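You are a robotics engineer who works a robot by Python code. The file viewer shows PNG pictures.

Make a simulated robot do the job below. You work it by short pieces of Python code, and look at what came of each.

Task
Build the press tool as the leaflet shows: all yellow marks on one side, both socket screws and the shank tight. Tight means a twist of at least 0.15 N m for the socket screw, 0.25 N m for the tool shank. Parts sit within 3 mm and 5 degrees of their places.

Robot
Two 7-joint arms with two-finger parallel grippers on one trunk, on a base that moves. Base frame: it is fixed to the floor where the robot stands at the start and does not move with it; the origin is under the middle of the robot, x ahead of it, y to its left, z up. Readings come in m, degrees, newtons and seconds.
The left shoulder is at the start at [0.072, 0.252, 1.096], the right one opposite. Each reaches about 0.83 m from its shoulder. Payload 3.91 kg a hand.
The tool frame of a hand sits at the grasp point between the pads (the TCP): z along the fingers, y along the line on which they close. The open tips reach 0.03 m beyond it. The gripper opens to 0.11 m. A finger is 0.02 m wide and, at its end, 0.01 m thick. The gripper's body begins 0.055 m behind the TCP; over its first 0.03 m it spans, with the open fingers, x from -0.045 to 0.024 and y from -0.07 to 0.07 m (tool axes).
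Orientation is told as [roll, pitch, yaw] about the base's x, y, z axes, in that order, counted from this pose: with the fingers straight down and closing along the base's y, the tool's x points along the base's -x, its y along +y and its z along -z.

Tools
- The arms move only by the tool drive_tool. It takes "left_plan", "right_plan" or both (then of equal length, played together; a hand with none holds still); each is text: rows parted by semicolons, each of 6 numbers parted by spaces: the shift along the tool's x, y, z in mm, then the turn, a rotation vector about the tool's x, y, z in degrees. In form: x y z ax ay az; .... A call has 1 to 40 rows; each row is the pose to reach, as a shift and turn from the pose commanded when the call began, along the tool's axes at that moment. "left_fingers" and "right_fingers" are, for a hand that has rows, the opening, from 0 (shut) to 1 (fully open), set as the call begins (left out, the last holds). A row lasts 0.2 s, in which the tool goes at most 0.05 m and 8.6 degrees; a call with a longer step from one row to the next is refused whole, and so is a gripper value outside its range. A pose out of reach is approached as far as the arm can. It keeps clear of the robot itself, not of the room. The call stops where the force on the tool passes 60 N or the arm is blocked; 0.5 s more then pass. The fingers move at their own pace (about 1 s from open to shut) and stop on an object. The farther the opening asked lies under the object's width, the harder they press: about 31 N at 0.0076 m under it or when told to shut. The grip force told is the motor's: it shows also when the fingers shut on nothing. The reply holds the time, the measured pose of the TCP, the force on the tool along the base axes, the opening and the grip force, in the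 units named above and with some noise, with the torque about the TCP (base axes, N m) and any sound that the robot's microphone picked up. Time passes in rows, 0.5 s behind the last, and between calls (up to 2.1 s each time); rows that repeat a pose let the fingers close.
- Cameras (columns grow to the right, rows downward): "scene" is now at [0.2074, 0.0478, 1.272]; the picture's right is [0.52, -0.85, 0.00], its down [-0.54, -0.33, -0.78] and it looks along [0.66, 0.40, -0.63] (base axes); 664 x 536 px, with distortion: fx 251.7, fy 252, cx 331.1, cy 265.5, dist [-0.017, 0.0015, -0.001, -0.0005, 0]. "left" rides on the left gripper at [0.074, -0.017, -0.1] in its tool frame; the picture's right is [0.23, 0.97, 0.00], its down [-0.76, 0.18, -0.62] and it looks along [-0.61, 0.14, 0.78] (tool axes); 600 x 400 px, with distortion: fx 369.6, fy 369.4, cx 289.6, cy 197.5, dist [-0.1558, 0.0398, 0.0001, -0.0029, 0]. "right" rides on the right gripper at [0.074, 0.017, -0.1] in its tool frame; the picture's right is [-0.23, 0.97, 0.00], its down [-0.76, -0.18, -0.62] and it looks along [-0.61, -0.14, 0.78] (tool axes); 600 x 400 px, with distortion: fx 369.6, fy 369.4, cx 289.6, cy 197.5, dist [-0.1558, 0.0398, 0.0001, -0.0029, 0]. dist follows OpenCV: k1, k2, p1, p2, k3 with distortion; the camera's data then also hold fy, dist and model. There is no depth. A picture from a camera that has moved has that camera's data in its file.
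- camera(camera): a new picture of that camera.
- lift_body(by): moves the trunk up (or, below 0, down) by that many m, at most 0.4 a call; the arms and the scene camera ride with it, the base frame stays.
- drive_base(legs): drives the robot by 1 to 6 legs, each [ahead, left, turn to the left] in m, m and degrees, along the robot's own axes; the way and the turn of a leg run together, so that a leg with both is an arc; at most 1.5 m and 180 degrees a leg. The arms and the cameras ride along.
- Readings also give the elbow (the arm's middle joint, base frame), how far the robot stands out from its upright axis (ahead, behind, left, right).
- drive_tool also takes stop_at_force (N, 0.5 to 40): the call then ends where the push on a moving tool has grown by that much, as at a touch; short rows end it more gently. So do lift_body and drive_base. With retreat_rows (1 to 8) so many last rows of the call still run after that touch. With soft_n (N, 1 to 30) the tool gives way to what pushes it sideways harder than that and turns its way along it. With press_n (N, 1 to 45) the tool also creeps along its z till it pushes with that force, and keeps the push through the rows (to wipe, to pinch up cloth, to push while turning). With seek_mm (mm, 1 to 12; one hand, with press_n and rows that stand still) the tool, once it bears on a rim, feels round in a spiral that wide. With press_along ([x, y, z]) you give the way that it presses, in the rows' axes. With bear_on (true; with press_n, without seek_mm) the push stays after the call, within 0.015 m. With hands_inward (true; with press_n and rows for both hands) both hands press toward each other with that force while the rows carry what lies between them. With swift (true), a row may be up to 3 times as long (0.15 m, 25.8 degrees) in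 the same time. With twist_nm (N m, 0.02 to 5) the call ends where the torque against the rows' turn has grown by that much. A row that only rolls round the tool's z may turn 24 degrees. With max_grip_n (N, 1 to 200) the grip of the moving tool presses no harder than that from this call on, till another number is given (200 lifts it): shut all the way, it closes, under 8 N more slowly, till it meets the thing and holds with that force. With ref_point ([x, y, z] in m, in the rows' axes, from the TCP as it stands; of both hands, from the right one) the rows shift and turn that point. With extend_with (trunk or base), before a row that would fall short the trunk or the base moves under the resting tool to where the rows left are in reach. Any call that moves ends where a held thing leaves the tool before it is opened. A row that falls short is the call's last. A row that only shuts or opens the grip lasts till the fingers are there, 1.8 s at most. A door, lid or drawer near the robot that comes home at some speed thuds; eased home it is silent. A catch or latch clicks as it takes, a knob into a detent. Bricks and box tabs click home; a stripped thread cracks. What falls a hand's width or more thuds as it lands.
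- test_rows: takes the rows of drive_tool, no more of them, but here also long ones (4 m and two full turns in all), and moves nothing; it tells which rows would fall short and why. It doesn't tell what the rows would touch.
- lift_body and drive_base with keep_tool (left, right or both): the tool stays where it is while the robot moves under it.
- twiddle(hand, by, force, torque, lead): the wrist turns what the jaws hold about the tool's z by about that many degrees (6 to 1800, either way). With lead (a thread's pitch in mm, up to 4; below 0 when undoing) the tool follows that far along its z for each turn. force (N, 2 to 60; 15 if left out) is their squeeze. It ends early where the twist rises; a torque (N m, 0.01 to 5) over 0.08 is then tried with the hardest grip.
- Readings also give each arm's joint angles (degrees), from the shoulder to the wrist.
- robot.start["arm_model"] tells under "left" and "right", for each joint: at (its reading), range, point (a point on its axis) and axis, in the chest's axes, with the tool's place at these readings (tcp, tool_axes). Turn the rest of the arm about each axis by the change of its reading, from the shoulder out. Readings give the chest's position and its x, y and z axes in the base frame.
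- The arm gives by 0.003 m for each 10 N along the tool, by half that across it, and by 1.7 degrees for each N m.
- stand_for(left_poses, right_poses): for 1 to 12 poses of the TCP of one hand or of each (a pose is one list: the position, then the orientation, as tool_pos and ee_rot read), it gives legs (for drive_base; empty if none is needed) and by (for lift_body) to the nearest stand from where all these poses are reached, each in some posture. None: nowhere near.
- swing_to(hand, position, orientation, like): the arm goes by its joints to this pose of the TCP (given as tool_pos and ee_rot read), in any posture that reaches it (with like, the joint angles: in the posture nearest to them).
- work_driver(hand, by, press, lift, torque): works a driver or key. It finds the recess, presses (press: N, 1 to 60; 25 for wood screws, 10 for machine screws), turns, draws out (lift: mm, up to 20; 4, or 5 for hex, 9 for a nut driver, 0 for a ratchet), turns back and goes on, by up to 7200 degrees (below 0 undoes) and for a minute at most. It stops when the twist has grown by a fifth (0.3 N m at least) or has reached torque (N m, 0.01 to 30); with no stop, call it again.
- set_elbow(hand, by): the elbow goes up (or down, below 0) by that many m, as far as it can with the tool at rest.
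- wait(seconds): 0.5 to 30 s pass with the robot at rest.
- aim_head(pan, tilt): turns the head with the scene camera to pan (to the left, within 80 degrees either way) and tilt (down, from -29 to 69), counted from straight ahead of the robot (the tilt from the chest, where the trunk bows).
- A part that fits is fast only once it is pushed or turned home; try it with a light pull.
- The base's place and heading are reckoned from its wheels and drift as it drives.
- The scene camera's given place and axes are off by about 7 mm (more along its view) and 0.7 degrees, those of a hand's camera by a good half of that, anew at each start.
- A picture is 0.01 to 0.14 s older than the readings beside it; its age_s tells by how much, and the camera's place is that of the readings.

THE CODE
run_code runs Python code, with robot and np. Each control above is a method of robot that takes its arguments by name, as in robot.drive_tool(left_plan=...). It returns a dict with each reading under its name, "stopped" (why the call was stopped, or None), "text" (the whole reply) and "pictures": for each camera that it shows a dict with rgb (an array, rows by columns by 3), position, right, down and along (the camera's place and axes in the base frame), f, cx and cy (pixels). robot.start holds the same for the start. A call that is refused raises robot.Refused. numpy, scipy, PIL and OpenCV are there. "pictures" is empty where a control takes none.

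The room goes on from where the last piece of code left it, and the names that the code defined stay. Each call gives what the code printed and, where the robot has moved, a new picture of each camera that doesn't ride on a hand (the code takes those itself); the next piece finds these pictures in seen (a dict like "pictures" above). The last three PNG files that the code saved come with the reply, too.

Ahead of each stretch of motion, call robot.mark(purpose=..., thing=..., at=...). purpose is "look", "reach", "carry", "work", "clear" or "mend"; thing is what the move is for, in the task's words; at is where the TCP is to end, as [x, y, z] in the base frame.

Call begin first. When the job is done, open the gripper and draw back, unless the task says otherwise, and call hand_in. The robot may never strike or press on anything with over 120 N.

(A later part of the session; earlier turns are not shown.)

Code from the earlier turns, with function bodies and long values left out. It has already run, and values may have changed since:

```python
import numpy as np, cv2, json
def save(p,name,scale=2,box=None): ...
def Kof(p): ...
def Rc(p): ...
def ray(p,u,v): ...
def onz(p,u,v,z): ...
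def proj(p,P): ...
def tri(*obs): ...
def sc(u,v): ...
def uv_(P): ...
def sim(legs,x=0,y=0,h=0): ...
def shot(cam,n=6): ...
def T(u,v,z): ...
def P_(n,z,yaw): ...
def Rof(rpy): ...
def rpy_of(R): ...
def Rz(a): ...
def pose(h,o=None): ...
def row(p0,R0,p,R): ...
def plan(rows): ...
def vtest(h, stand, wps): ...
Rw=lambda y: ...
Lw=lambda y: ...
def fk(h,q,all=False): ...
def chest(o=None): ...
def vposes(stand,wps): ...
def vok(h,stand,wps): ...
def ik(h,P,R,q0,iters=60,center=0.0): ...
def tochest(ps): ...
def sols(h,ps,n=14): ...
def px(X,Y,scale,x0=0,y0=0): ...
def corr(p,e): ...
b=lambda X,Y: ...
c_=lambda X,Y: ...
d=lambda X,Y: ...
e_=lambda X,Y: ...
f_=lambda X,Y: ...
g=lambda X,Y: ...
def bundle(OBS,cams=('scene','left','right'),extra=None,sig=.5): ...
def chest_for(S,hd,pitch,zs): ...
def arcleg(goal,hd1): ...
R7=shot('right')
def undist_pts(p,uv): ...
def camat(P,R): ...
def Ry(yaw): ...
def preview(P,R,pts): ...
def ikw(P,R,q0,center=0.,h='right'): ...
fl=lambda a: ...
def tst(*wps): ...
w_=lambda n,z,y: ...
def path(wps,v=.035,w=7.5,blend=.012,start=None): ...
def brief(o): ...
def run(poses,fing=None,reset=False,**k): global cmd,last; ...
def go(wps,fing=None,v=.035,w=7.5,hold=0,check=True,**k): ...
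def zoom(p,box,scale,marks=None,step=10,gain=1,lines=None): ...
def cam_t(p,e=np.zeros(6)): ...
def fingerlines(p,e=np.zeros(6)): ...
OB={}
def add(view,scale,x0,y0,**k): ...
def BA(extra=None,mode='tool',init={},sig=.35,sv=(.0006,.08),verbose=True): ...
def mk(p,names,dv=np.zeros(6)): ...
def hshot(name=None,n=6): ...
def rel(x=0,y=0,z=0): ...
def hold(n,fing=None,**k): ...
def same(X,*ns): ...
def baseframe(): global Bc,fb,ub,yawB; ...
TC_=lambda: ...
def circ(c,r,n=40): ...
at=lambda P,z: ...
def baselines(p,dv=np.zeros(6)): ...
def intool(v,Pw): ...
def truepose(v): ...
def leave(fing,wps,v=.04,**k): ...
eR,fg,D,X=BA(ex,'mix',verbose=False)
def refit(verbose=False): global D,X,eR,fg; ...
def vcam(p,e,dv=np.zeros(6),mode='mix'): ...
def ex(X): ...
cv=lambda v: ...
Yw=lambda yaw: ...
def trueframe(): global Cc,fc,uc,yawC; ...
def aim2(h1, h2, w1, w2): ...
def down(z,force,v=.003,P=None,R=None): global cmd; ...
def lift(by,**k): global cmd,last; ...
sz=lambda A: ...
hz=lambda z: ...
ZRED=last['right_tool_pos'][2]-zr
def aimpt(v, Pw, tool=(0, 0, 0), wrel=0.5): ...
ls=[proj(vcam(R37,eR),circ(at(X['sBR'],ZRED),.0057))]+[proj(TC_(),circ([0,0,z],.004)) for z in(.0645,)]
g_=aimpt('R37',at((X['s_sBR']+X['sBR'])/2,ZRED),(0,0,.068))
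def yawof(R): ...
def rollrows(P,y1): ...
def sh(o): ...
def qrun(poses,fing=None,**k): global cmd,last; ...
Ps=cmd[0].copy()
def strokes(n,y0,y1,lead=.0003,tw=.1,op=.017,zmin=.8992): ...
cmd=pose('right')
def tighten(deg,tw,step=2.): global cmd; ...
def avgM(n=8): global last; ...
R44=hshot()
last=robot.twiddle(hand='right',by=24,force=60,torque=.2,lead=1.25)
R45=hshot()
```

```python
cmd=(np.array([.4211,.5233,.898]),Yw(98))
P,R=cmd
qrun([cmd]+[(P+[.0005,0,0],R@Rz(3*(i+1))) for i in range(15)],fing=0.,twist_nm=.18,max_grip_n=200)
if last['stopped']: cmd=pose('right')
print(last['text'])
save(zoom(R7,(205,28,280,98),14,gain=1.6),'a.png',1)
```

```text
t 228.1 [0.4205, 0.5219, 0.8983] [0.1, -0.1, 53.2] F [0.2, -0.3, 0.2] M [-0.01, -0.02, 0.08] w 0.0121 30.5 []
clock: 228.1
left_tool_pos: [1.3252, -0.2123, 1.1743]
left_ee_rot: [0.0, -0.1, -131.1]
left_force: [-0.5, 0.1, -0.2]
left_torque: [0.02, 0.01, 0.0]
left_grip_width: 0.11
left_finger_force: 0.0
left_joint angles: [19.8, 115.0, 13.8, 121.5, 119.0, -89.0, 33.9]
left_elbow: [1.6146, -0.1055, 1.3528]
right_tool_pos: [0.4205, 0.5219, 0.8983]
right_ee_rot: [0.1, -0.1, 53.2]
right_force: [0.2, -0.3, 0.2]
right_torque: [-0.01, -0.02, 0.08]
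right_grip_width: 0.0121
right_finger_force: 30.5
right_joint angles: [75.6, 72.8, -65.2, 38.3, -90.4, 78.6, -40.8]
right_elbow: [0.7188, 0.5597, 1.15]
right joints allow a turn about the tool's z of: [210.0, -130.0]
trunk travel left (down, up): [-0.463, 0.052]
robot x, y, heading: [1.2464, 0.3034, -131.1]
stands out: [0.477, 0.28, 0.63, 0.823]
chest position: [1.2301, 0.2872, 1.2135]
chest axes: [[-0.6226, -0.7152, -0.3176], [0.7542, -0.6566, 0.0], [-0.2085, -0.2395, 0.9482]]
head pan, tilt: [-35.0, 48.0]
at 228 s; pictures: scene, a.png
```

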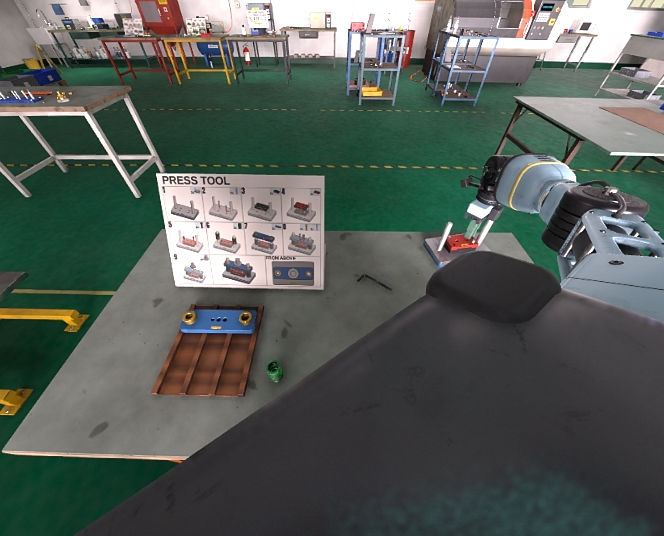

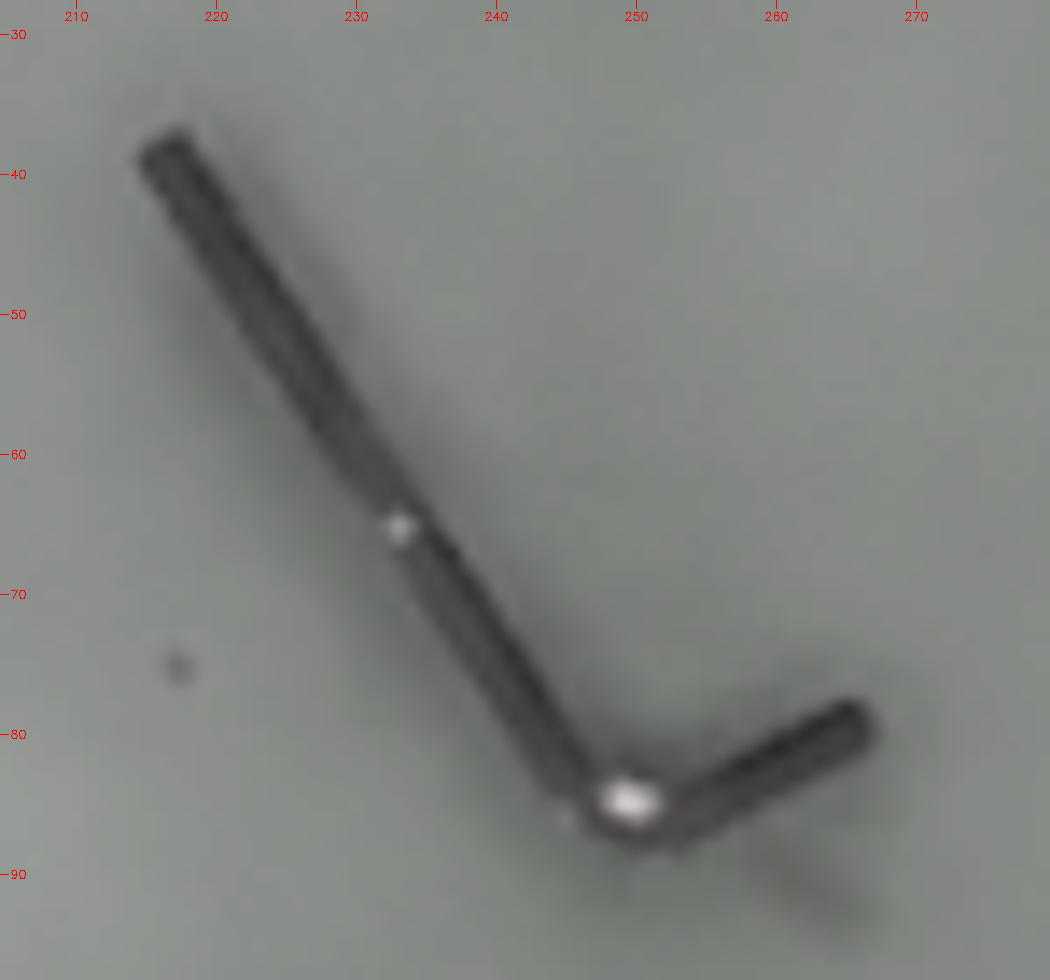

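```python
Ph=np.array([.4211,.5233,.898]);cmd=(Ph+[.0005,0,0],cmd[1])
qrun([cmd]+rollrows(Ph+[0,0,.011],118),fing=.017)
qrun([cmd],fing=.007)
R46=hshot()
down(.900,5,.002)
R47=hshot()
save(np.hstack([zoom(p,(235,90,345,180),6,gain=2.) for p in(R46,R47)]),'a.png',1)
```

```text
t 229.6 [0.4209, 0.5241, 0.9104] [0.0, -0.2, 118.0] F [0.4, 0.5, 0.3] M [0.02, 0.03, 0.03] w 0.0172 0.1 []
  t 230.1 [0.421, 0.5236, 0.9103] [0.0, -0.2, 118.1] F [-0.5, -0.2, 0.8] M [0.01, 0.0, -0.01] w 0.0064 0.1 ['right_mean force: [-0.04, 0.04, 0.02]']
t 231.7 pos [0.4203, 0.5227, 0.9056] rot [0.0, -0.2, 118.1] F [-0.3, -0.4, -1.5] M [0.02, 0.03, 0.0] w 0.0064 g 0.0 q [75.8, 73.4, -64.1, 39.5, -91.5, 79.5, -105.0] stopped stopped in row 6 (right hand): the force on the tool changed by as much as was asked; the commanded pose now lies on the row's line, as far along as the tool got
   >> right joints allow a turn about the tool's z of: [270.0, -60.0]
   >> stopped in row 6 (right hand): the force on the tool changed by as much as was asked; the commanded pose now lies on the row's line, as far along as the tool got
at 232 s; pictures: scene, a.png
```

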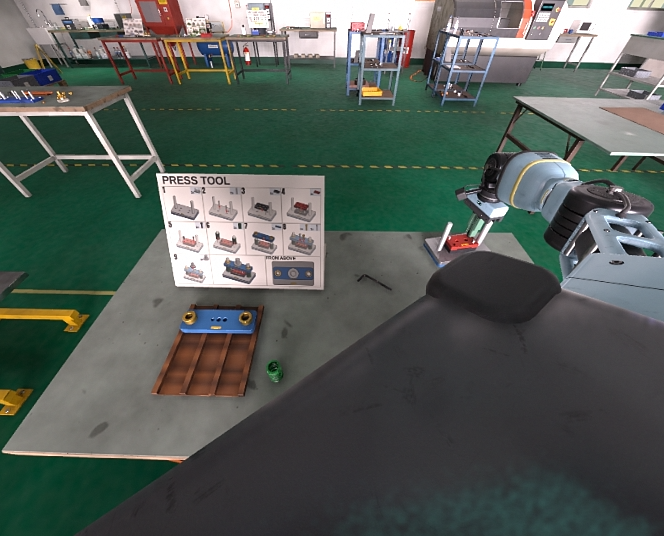

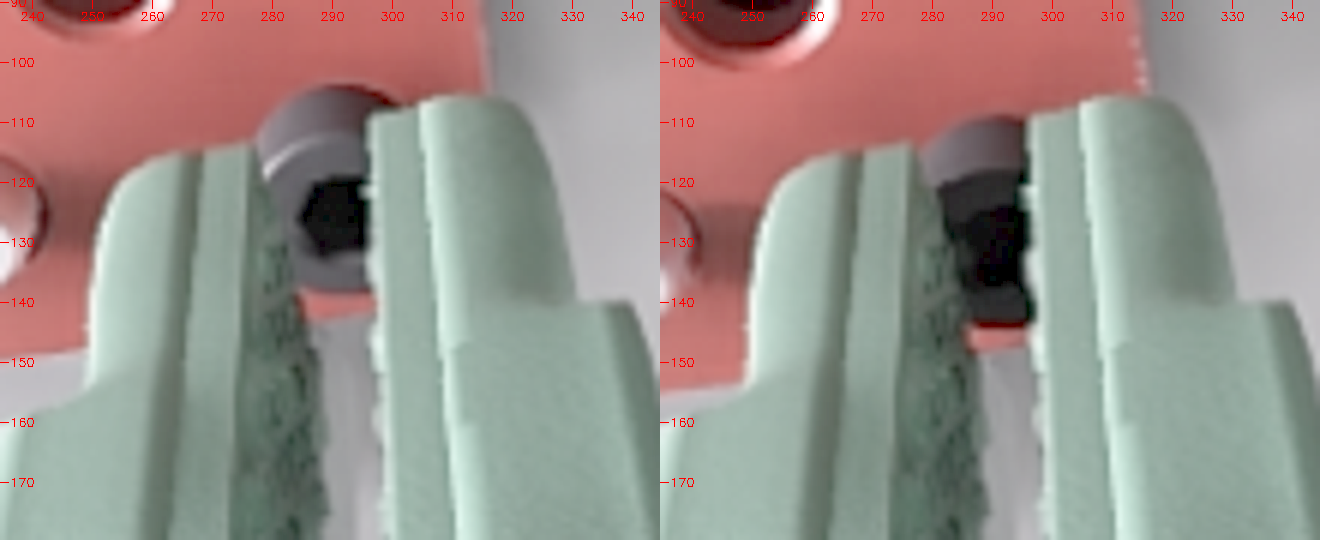

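```python
P,R=cmd
qrun([cmd]*6,press_n=40)
if abs(last['right_grip_width']-.0065)<.002 and last['right_tool_pos'][2]>.903:
    qrun([(P,R@Rz(2*(i+1))) for i in range(10)],press_n=40,twist_nm=.2)
R48=hshot()
save(np.hstack([zoom(p,(235,90,345,180),6,gain=2.) for p in(R47,R48)]),'a.png',1)
```

```text
t 233.1 [0.4206, 0.523, 0.9054] [0.8, -0.3, 117.8] F [1.3, -0.1, 39.1] M [0.02, -0.01, 0.06] w 0.0063 0.1 ['right_mean force: [-0.11, 0.09, 28.53]']
  t 235.5 [0.4203, 0.5233, 0.9054] [1.0, 0.2, 97.8] F [0.9, 0.5, 40.4] M [-0.02, -0.06, 0.11] w 0.0069 1.1 []
at 235 s; pictures: scene, a.png
```

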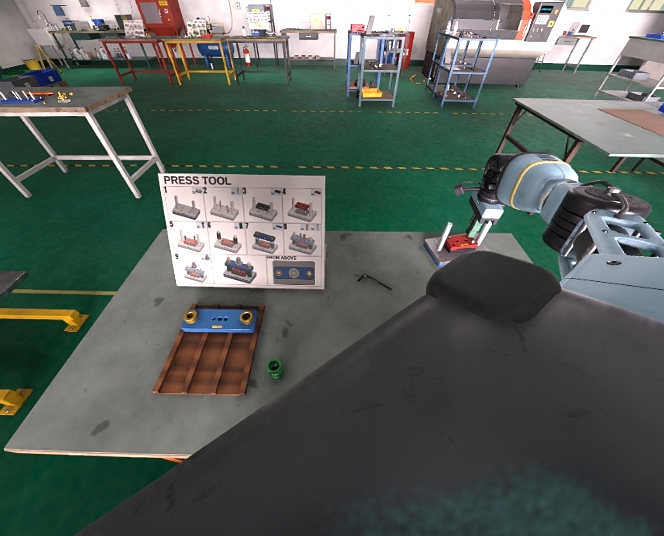

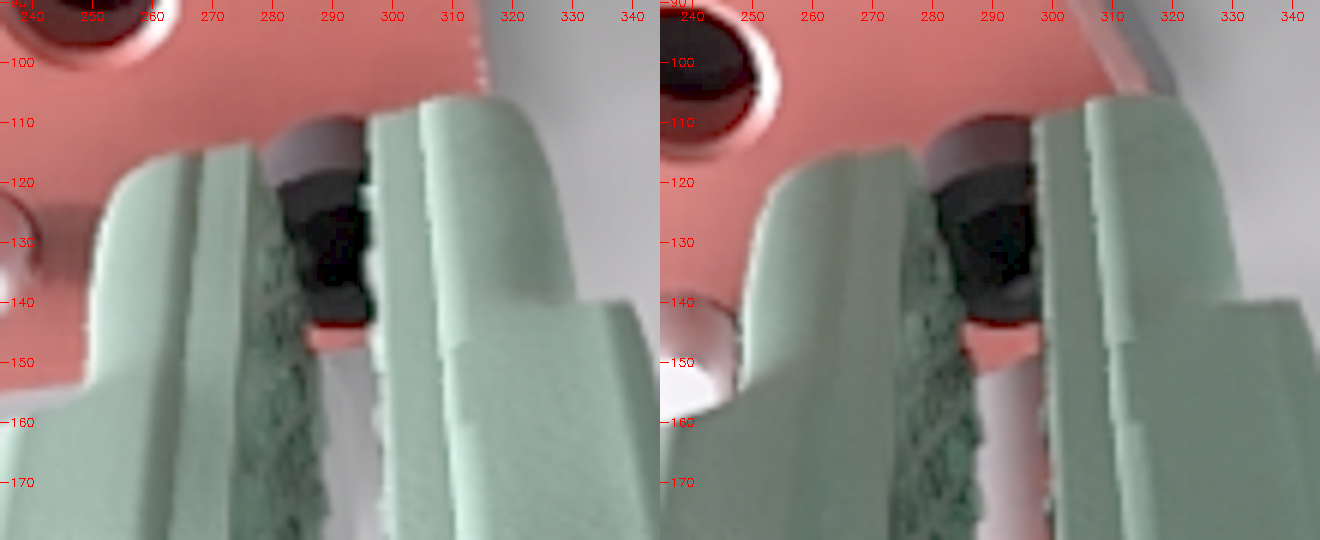

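```python
P,R=cmd
qrun([(P-[0,0,.0022],R),(P-[0,0,.0044],R)]+[(P-[0,0,.0044],R)]*2)
if not last['stopped'] and abs(last['right_grip_width']-.0065)<.002:
    P,R=cmd
    qrun([(P,R@Rz(2.5*(i+1))) for i in range(6)],twist_nm=.165)
```

```text
t 236.3 [0.4204, 0.5234, 0.9053] [1.0, 0.3, 97.7] F [-0.2, 0.3, 48.4] M [0.02, -0.09, 0.08] w 0.0069 1.8 ['right_mean force: [0.11, 0.22, 48.59]']
  t 237.8 [0.4204, 0.5238, 0.9054] [0.9, 0.5, 83.1] F [0.6, 1.8, 47.4] M [0.02, -0.04, 0.11] w 0.0067 1.3 []
at 238 s; pictures: scene
```

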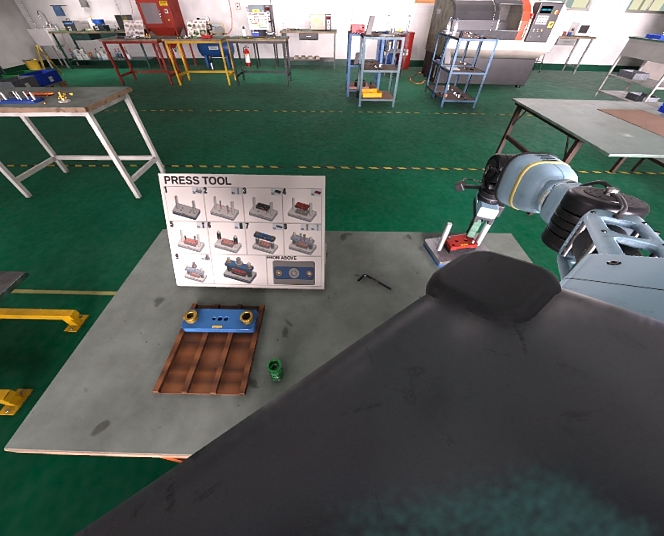

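```python
P,R=cmd
qrun([(P+[0,0,.007*(i+1)],R) for i in range(4)])
cmd=pose('right');print(cmd[0])
```

```text
t 239.6 [0.4224, 0.5236, 0.9083] [0.0, 0.1, 83.0] F [0.4, -0.6, -0.7] M [-0.02, 0.0, 0.02] w 0.0062 0.0 []
[0.4224 0.5236 0.9083]
at 240 s; pictures: scene
```

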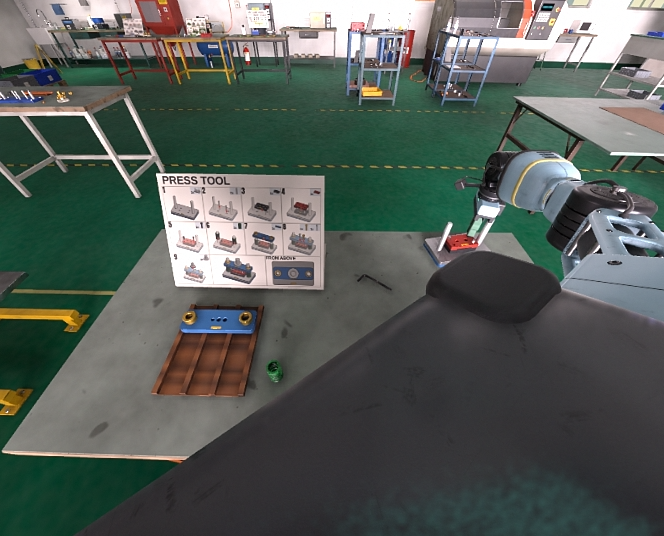

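```python
cmd=(np.array([.4214,.5234,.9083]),Yw(83))
qrun([cmd]+rollrows(cmd[0],132)+[(at(Ph,.903),Yw(132)),(at(Ph,.8985),Yw(132))],fing=.018)
R49=hshot()
P,R=cmd
qrun([cmd]+[(P,R@Rz(4*(i+1))) for i in range(12)],fing=0.,twist_nm=.155)
if last['stopped']: cmd=pose('right')
R50=hshot()
save(np.hstack([zoom(p,(255,105,325,165),10,gain=2.2) for p in(R49,R50)]),'a.png',1)
```

```text
t 241.5 [0.4205, 0.5227, 0.8991] [-0.1, -0.1, 131.9] F [-0.3, 0.0, -1.6] M [0.0, 0.01, -0.01] w 0.0184 0.1 []
  t 243.0 [0.4206, 0.5227, 0.8993] [-0.3, -0.2, 125.4] F [0.7, -0.2, -0.3] M [-0.04, 0.0, 0.09] w 0.0117 31.0 ['stopped in row 4 (right hand): the torque grew by the amount asked; the commanded pose is now the measured one']
at 243 s; pictures: scene, a.png
```

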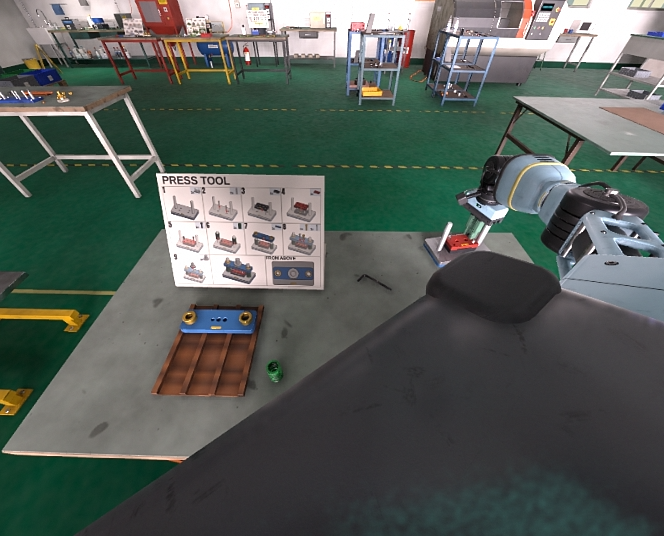

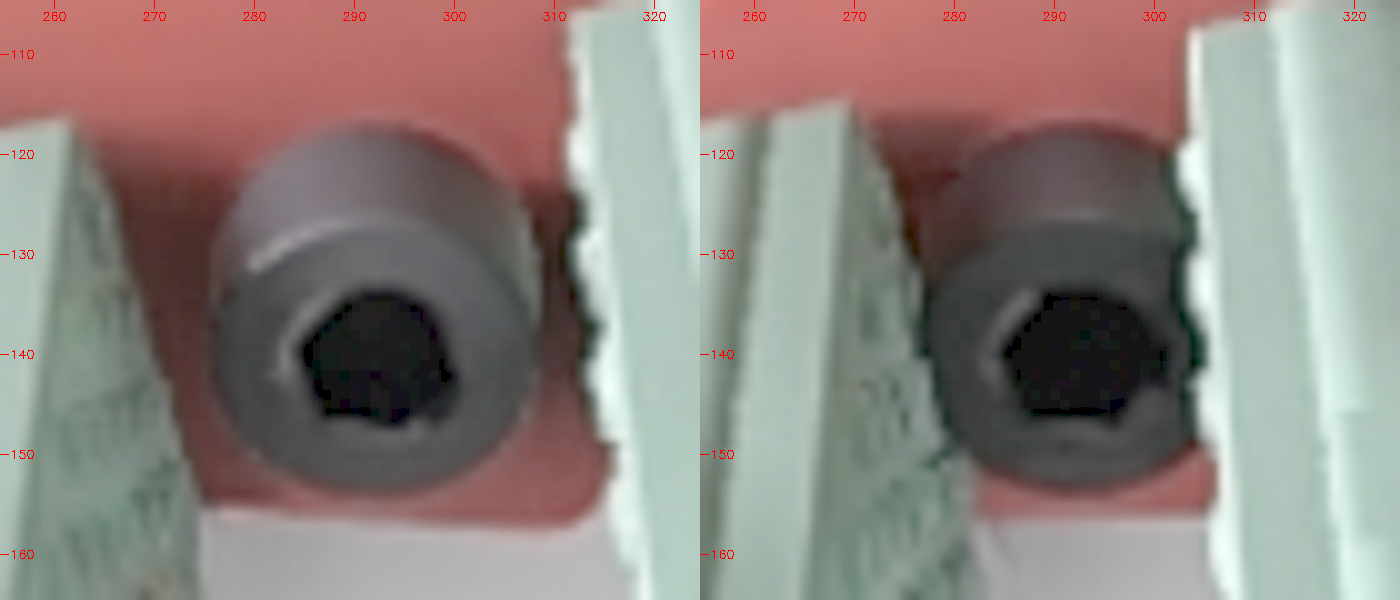

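```python
P,R=cmd
qrun([(P,R@Rz(23.5*(i+1))) for i in range(3)],fing=0.,twist_nm=.18)
if last['stopped']: cmd=pose('right')
```

```text
t 244.2 [0.4209, 0.5236, 0.8987] [0.0, 0.0, 54.5] F [1.2, -1.4, 0.0] M [0.07, -0.02, 0.08] w 0.0122 31.1 []
at 244 s; pictures: scene
```

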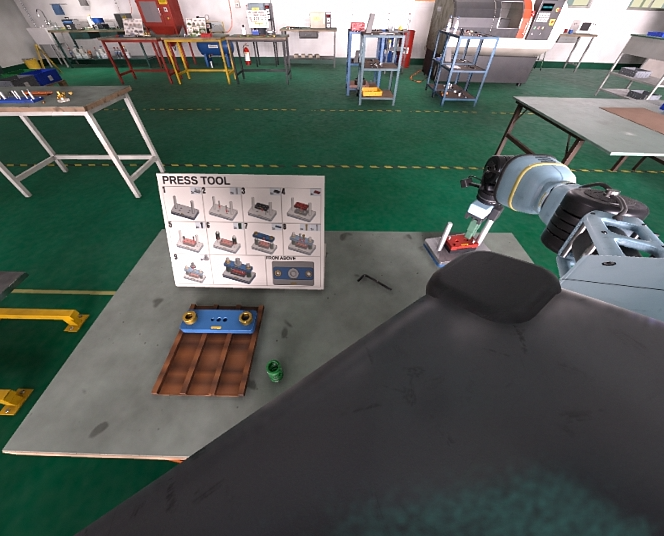

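```python
robot.mark(purpose="clear",thing="first socket screw",at=fl(at(Cc+.05*fc,.985)))
cmd=(np.array([.4208,.5232,.899]),cmd[1])
leave(.018,[(at(cmd[0],.915),Yw(70),.012),(at(cmd[0]-.004*uc,.95),Yw(92),.025),(at(Cc+.05*fc,.985),Yw(104))])
R51=hshot('R51');save(zoom(R51,(290,0,500,200),6,gain=1.3),'a.png',1)
s1=X['scr1']
tst((T(.07,.315,.97),Ry(-90)),(T(.135,.314,.935),Ry(-90)),(at(s1,.903),Ry(-90)),(at(s1,.886),Ry(-90)),(at(s1,.907),Ry(-90)),(T(.158,.345,.94),Ry(-90)))
```

```text
t 247.1 pos [0.4936, 0.5188, 0.9856] rot [0.2, 0.2, 103.6] F [0.5, 0.3, -0.9] M [-0.04, 0.02, 0.02] w 0.0182 g 0.1 q [70.4, 94.4, -61.3, 76.1, -85.0, 81.3, -72.6] stopped None
   >> right joints allow a turn about the tool's z of: [240.0, -90.0]
   err mm [ 0.2 -0.2  0.6]
right hand would fall short: row 5 (row 5: joint 4 at its end (1 is at the shoulder); short by 0.005 m and 0.0 degrees; another posture of the arm reaches the last pose; with extend_with the robot looks for a place from which the rows are in reach)
at 247 s; pictures: scene, a.png
```

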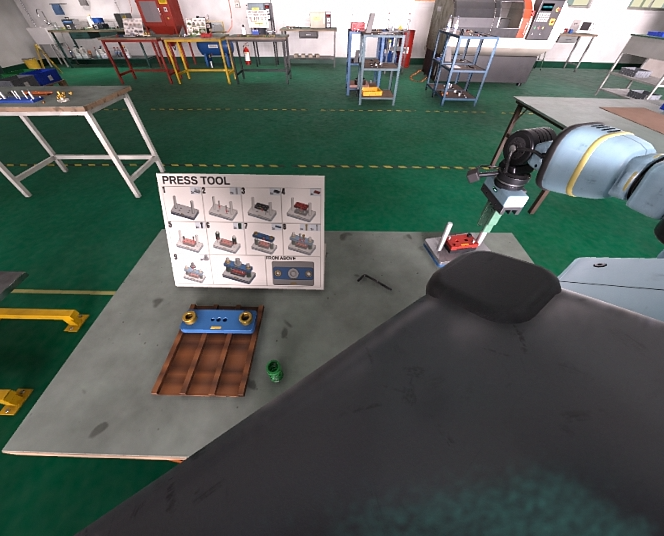

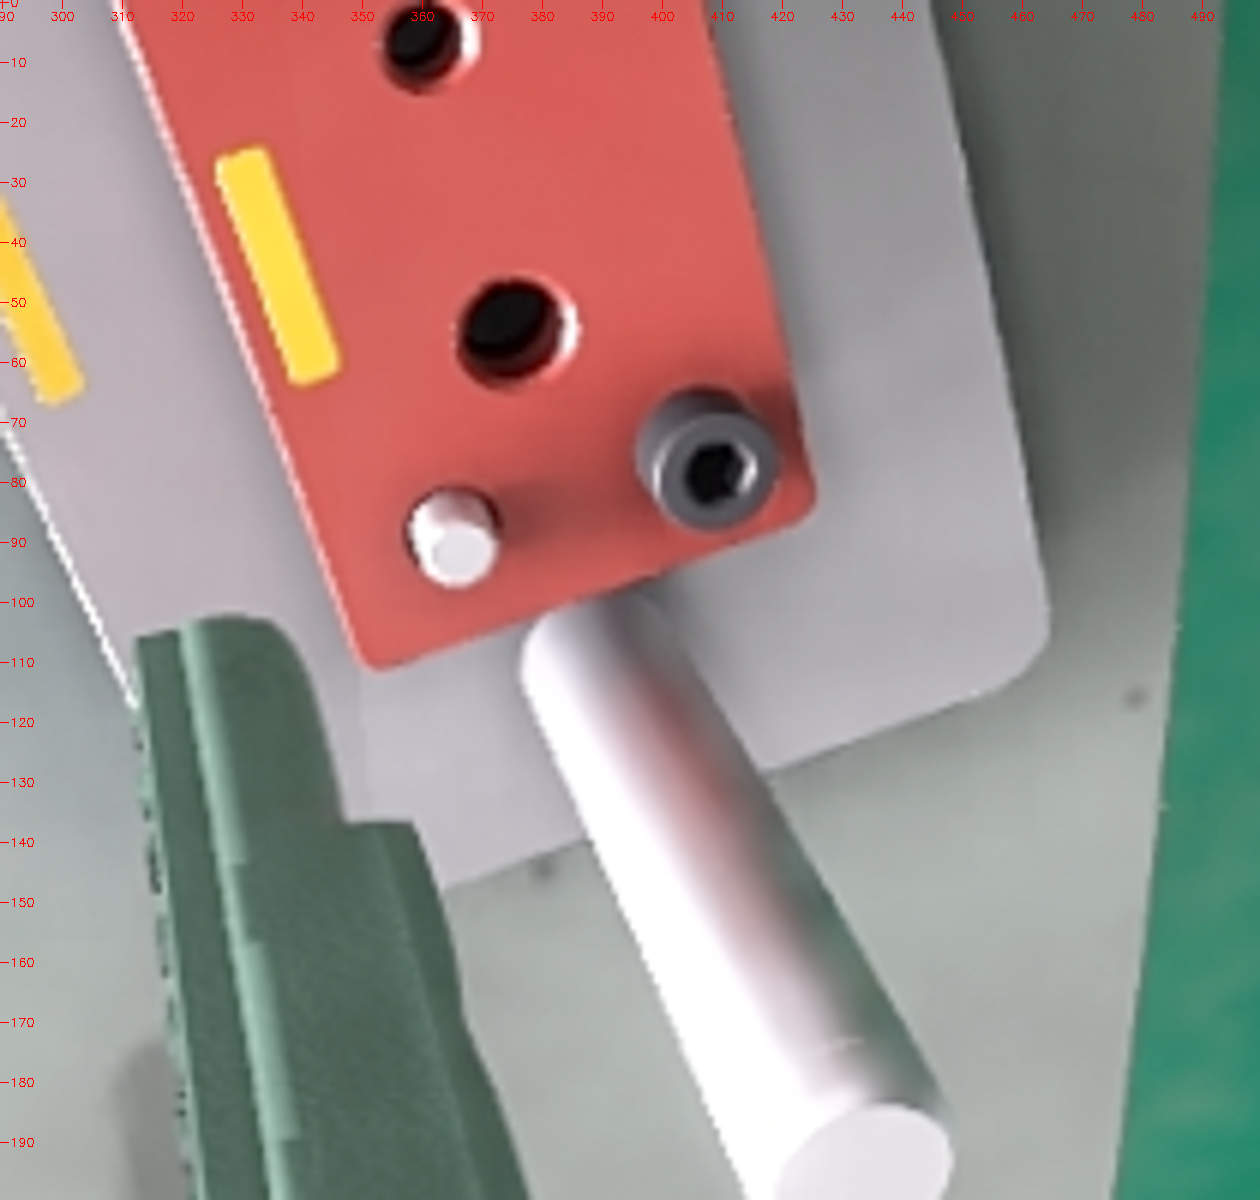

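```python
add('R51',6,290,0,s_c2=(516,333),s_c1=(428,43),k7=(1134,697),scrA=(714,471))
robot.mark(purpose="reach",thing="second socket screw",at=fl(at(s1,.886)))
lift(.015);cmd=(cmd[0]+[0,0,.015],cmd[1])
go([(T(.07,.305,.97),Ry(-90)),(T(.135,.312,.938),None,.03),(at(s1,.912),None,.02),(at(s1,.904),None,.008)],fing=.026,v=.045)
R52=hshot('R52')
save(zoom(R52,(200,0,500,220),5,marks=mk(R52,['scr1','h_scr1','sh','p2'])),'a.png',1)
```

```text
t 248.0 pos [0.4922, 0.518, 1.0007] rot [0.0, 0.4, 103.7] F [0.2, 0.2, 0.9] M [-0.01, -0.01, 0.0] w 0.0182 g 0.1 q [41.4, 93.7, -36.6, 74.2, -83.4, 80.4, -73.0] stopped None
[1.2369, 0.294, 1.2298] [-0.478, 0.037] [1.3262, -0.2128, 1.1883]
   vs cmd [-1.2 -1.  15.7]
t 251.4 pos [0.8125, 0.5159, 0.903] rot [0.2, 0.2, 103.8] F [-0.4, 0.0, 0.4] M [-0.02, 0.02, 0.02] w 0.0259 g 0.0 q [39.1, 119.1, -82.4, 142.0, -121.9, 36.0, -12.9] stopped None
   >> right joints allow a turn about the tool's z of: [200.0, -210.0]
   err mm [-1.6 -1.5 -1. ]
at 251 s; pictures: scene, a.png
```

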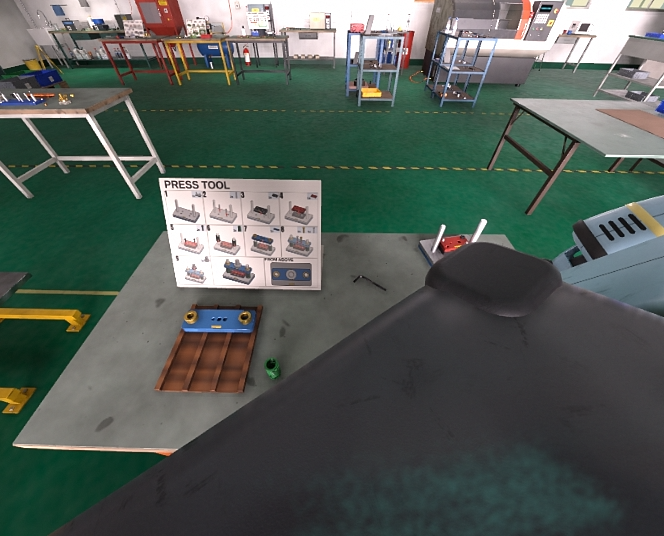

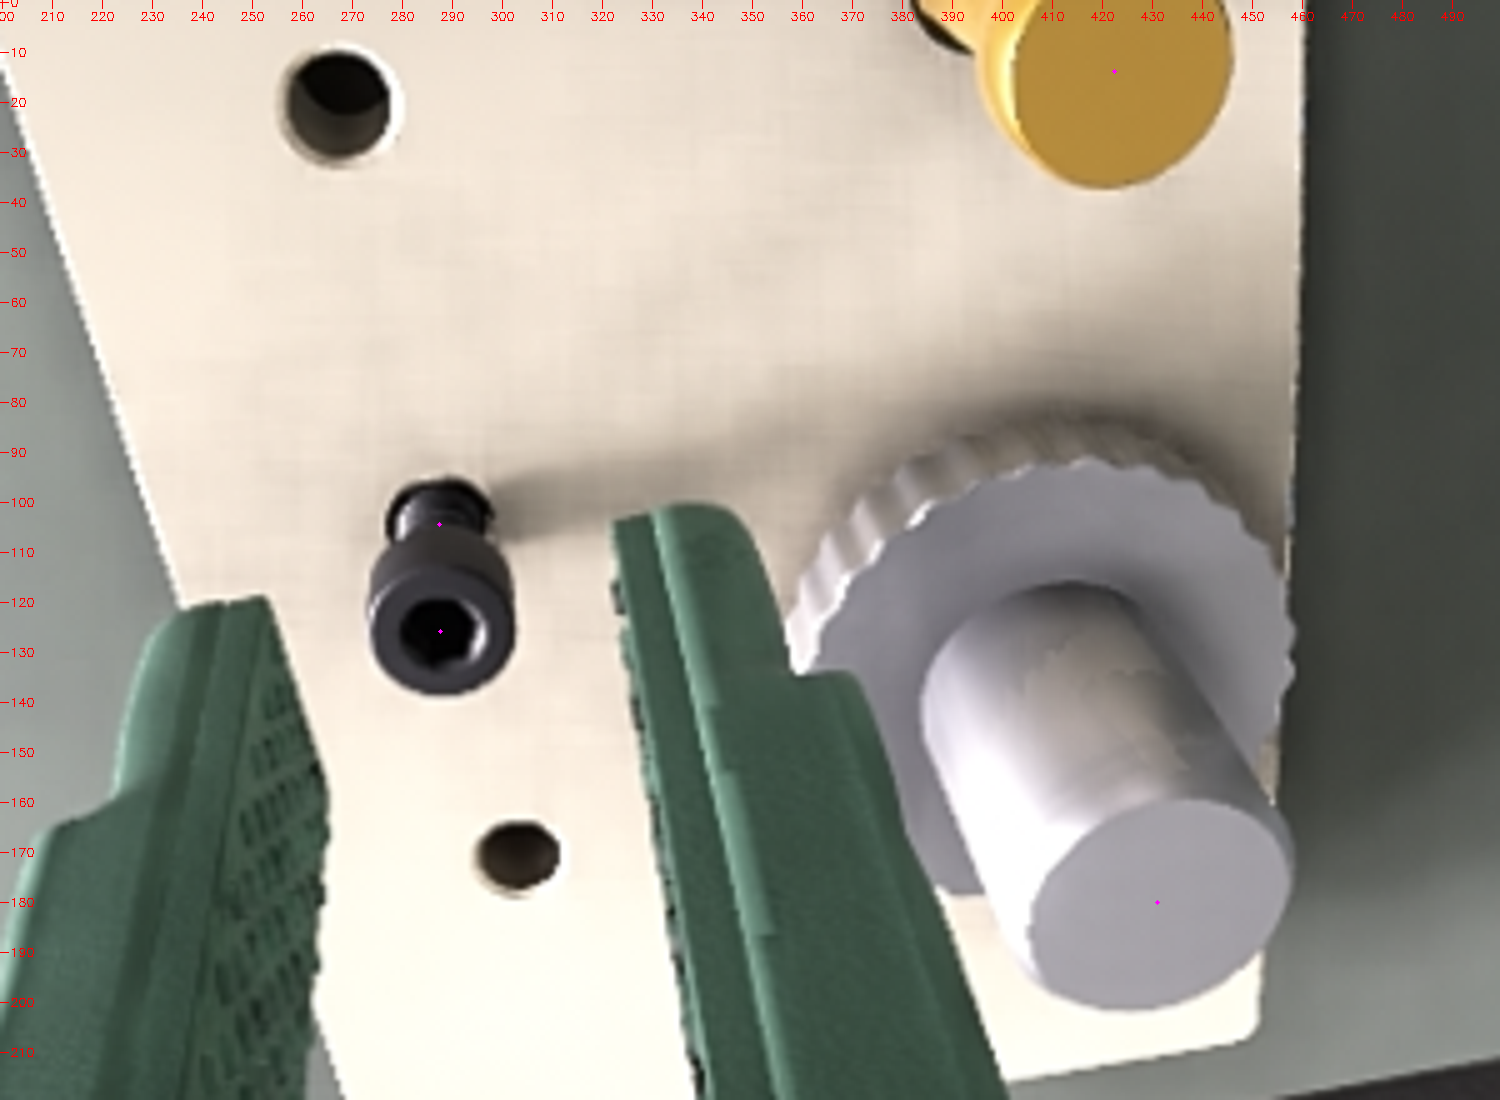

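```python
print(last['right_elbow'])
cmd=(cmd[0]+[-.0012,-.0011,0],cmd[1])
add('R52',5,200,0,scr1=(443,631),h_scr1=(441,521),sh=(1159,905),h_dow2=(341,106),h_scr2=(520,858))
refit();print(X['scrA'],X['s_sFL'],X['sFL'])
g_=aimpt('R52',X['scr1'],(0,0,.0245));print(g_,X['scr1'])
go([(g_,None,.008)])
hold(1,0.)
R53=hshot()
robot.mark(purpose="carry",thing="second socket screw",at=fl(at(X['sFL'],.904)))
tF=(X['sFL']+X['s_sFL'])/2
go([(cmd[0]+[0,0,.021],None,.012),(T(.14,.312,.945),None,.025),(T(.115,.31,.968),Ry(-88),.03),(at(tF+.06*fc+.012*uc,.985),Yw(126)),(at(tF+.005*uc,.968),None,.03),(at(tF,.95),None,.02),(at(tF,.941),None,.005)],v=.042)
R54=hshot('R54')
ls=[proj(vcam(R54,eR),circ(at(X['sFL'],ZRED-.001),.0057))]+[proj(TC_(),circ([0,0,z],.004)) for z in(.0645,)]
save(zoom(R54,(170,0,410,200),6,lines=ls,gain=1.3),'a.png',1)
```

```text
[0.8372, 0.6877, 1.351]
cost 90.8 dof 195 e [-0.0017  0.0022  0.0009 -0.0094  0.0049 -0.0016] sd [0.0002 0.0018 0.0023 0.0014 0.0012 0.0009] fing [0.0095 0.0009 0.0323] [0.0001 0.0001 0.0029]
Traceback (most recent call last):
  File "code81", line 5, in <module>
    refit();print(X['scrA'],X['s_sFL'],X['sFL'])
                  ~^^^^^^^^
KeyError: 'scrA'
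at 251 s; pictures: none, as the robot has not moved
```

```python
print(X['s_sFL'],X['sFL'],onz(cv('R51'),*OB['scrA']['R51'],.8734))
g_=aimpt('R52',X['scr1'],(0,0,.0245));print(g_,X['scr1'])
go([(g_,None,.008)])
hold(1,0.)
R53=hshot()
robot.mark(purpose="carry",thing="second socket screw",at=fl(at(X['sFL'],.904)))
tF=(X['sFL']+X['s_sFL'])/2
go([(cmd[0]+[0,0,.021],None,.012),(T(.14,.312,.945),None,.025),(T(.115,.31,.968),Ry(-88),.03),(at(tF+.06*fc+.012*uc,.985),Yw(126)),(at(tF+.005*uc,.968),None,.03),(at(tF,.95),None,.02),(at(tF,.941),None,.005)],v=.042)
R54=hshot('R54')
ls=[proj(vcam(R54,eR),circ(at(X['sFL'],ZRED-.001),.0057))]+[proj(TC_(),circ([0,0,z],.004)) for z in(.0645,)]
save(zoom(R54,(170,0,410,200),6,lines=ls,gain=1.3),'a.png',1)
```

```text
[0.4736 0.4737 0.8643] [0.4748 0.4735 0.84  ] [0.4207 0.5233 0.8734]
[0.8143 0.518  0.8863] [0.8141 0.5175 0.8613]
t 252.5 pos [0.8148, 0.5181, 0.8867] rot [0.2, 0.2, 103.8] F [0.5, 0.3, 0.2] M [0.03, -0.04, -0.02] w 0.0259 g 0.1 q [39.6, 116.4, -85.2, 140.6, -126.4, 35.7, -10.1] stopped None
   >> right joints allow a turn about the tool's z of: [200.0, -210.0]
   err mm [0.5 0.1 0.4]
t 253.1 pos [0.8148, 0.5181, 0.8868] rot [0.2, 0.2, 103.8] F [0.4, 0.1, 1.0] M [0.01, -0.01, 0.01] w 0.0122 g 31.0 q [39.6, 116.4, -85.1, 140.6, -126.4, 35.7, -10.2] stopped None
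   >> left_mean force: [-0.35, 0.0, 0.09]
   >> right_mean force: [0.08, 0.31, 0.28]
   >> right joints allow a turn about the tool's z of: [200.0, -210.0]
   err mm [0.5 0.1 0.5]
t 256.9 pos [0.4738, 0.4742, 0.9426] rot [0.5, 0.1, 125.8] F [0.1, -0.6, -0.7] M [0.0, -0.01, 0.01] w 0.0122 g 30.9 q [42.1, 78.0, -27.6, 67.2, -99.6, 84.9, -93.8] stopped None
   >> right joints allow a turn about the tool's z of: [270.0, -70.0]
   err mm [-0.4  0.6  1.6]
at 257 s; pictures: scene, a.png
```

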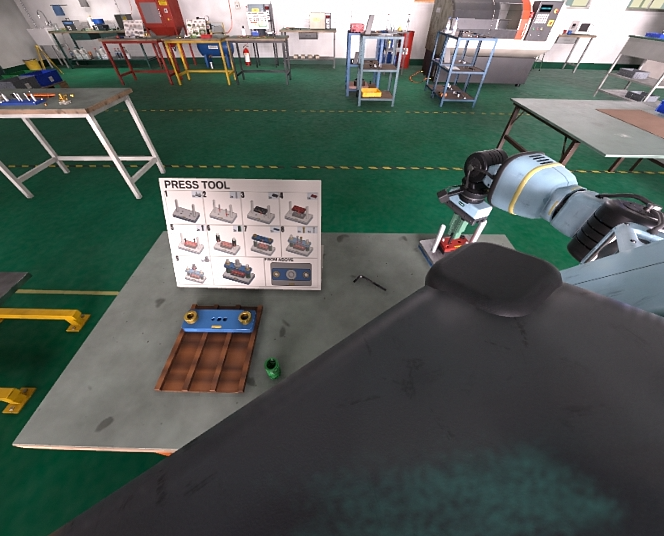

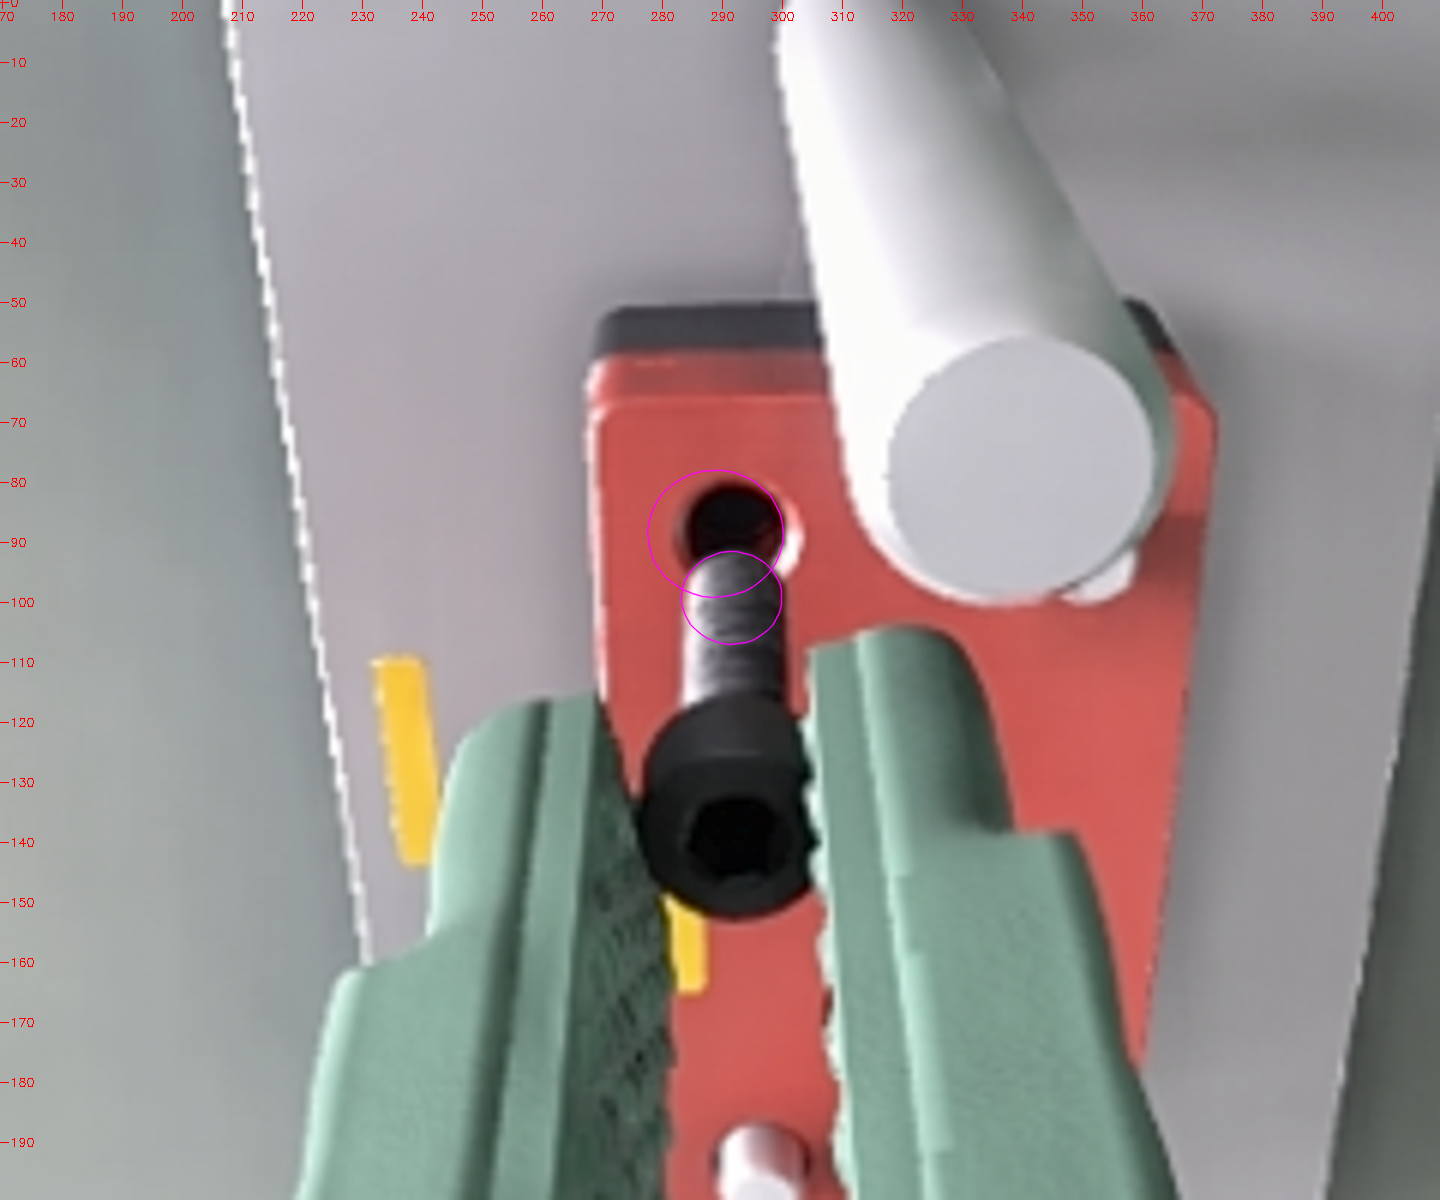

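```python
add('R54',6,170,0,s_sFL=(736,536),pil1=(1021,467))
refit();print(X['s_sFL'],X['sFL'],intool('R54',X['s_sFL']),D['R54'])
cmd=(cmd[0],Rof([.22,.18,126]))
g_=at(.7*X['s_sFL']+.3*X['sFL'],.935);print(g_)
assert np.abs(g_-cmd[0])[:2].max()<.002
go([(g_,Yw(126),.004),(at(g_,.897),None,.004)],stop_at_force=5)
if last['stopped']: cmd=(at(g_,last['right_tool_pos'][2]),Yw(126))
R55=hshot()
if last['stopped'] and .902<cmd[0][2]<.9075:
    robot.mark(purpose="work",thing="second socket screw",at=fl(at(g_,.899)))
    Ps=cmd[0].copy()
    qrun(rollrows(Ps-[0,0,.0012],52),twist_nm=.12)
    if not last['stopped']:
        qrun([cmd]+rollrows(Ps-[0,0,.001],132),fing=.017)
        R56=hshot()
        print(strokes(6,132,52))
        R57=hshot()
        save(np.hstack([zoom(p,(240,80,400,220),4,gain=1.8) for p in(R56,R57)]),'a.png',1)
```

```text
cost 92.1 dof 199 e [-0.0017  0.0023  0.0008 -0.0094  0.0049 -0.0016] sd [0.0002 0.0018 0.0023 0.0014 0.0012 0.0009] fing [0.0095 0.0009 0.0322] [0.0001 0.0001 0.0029]
[0.4735 0.4736 0.8645] [0.4747 0.4735 0.8401] [-0.0004  0.0004  0.0778] [ 0.0006  0.0003 -0.      0.0001 -0.0001  0.    ]
[0.4739 0.4736 0.935 ]
t 259.9 pos [0.474, 0.4736, 0.9049] rot [0.1, -0.1, 125.8] F [-1.0, -0.2, 1.2] M [0.0, 0.03, 0.03] w 0.0121 g 31.2 q [41.1, 74.9, -28.9, 64.1, -101.3, 81.7, -95.0] stopped stopped in row 13 (right hand): the force on the tool changed by as much as was asked; the commanded pose now lies on the row's line, as far along as the tool got
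   >> right joints allow a turn about the tool's z of: [270.0, -70.0]
   >> stopped in row 13 (right hand): the force on the tool changed by as much as was asked; the commanded pose now lies on the row's line, as far along as the tool got
  t 261.4 [0.4753, 0.4744, 0.904] [0.1, 0.2, 51.8] F [0.2, -2.2, 2.1] M [-0.07, -0.02, 0.04] w 0.0121 31.1 []
  t 263.2 [0.4751, 0.4755, 0.9043] [0.3, -0.1, 132.0] F [0.8, 0.6, 0.3] M [-0.02, -0.02, 0.01] w 0.0171 0.1 []
  t 265.3 [0.4759, 0.4742, 0.9032] [0.0, 0.1, 51.6] F [-0.5, -2.2, 0.8] M [-0.01, 0.02, 0.01] w 0.0113 30.8 []
  t 267.2 [0.4743, 0.4745, 0.9026] [0.1, -0.1, 132.0] F [-0.7, 0.1, -0.2] M [-0.01, -0.03, -0.02] w 0.0174 0.2 []
  t 269.3 [0.4759, 0.4748, 0.9023] [0.0, 0.0, 51.5] F [2.6, -0.1, 0.2] M [0.0, -0.12, -0.01] w 0.0121 31.5 []
  t 271.2 [0.4754, 0.4758, 0.905] [0.2, -0.1, 132.2] F [0.5, -0.2, 0.0] M [-0.01, 0.01, -0.02] w 0.0166 0.1 []
  t 273.1 [0.4745, 0.474, 0.9033] [-0.3, -0.2, 51.6] F [2.5, -2.6, 0.7] M [-0.03, 0.0, 0.03] w 0.0121 31.4 []
  t 275.0 [0.4747, 0.4753, 0.9022] [0.1, 0.0, 132.2] F [-0.3, 0.1, -0.4] M [-0.02, -0.01, 0.01] w 0.0173 0.1 []
  t 276.8 [0.4762, 0.4746, 0.9031] [-0.1, 0.2, 51.6] F [4.4, -1.8, 2.3] M [0.01, -0.03, 0.04] w 0.0117 31.5 []
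  t 279.5 [0.4747, 0.4744, 0.9032] [0.3, -0.1, 132.0] F [1.1, 0.0, 0.0] M [-0.02, -0.01, 0.02] w 0.0174 0.1 []
  t 281.4 [0.4749, 0.4739, 0.9028] [-0.1, 0.0, 51.7] F [1.7, -2.0, 2.1] M [-0.14, -0.09, 0.05] w 0.0116 30.9 []
  t 283.2 [0.4735, 0.4756, 0.9023] [-0.1, -0.4, 132.2] F [0.1, 0.5, -0.4] M [0.01, 0.02, 0.0] w 0.0168 0.1 []
  t 285.6 [0.4753, 0.4747, 0.9003] [-0.1, -0.1, 51.8] F [3.3, -1.9, 1.8] M [-0.08, -0.07, -0.03] w 0.0121 31.1 []
  t 287.6 [0.4737, 0.4733, 0.9007] [0.1, -0.2, 131.8] F [-0.2, 0.6, 0.4] M [0.01, -0.01, 0.05] w 0.0171 0.1 []
None
at 288 s; pictures: scene, a.png
```

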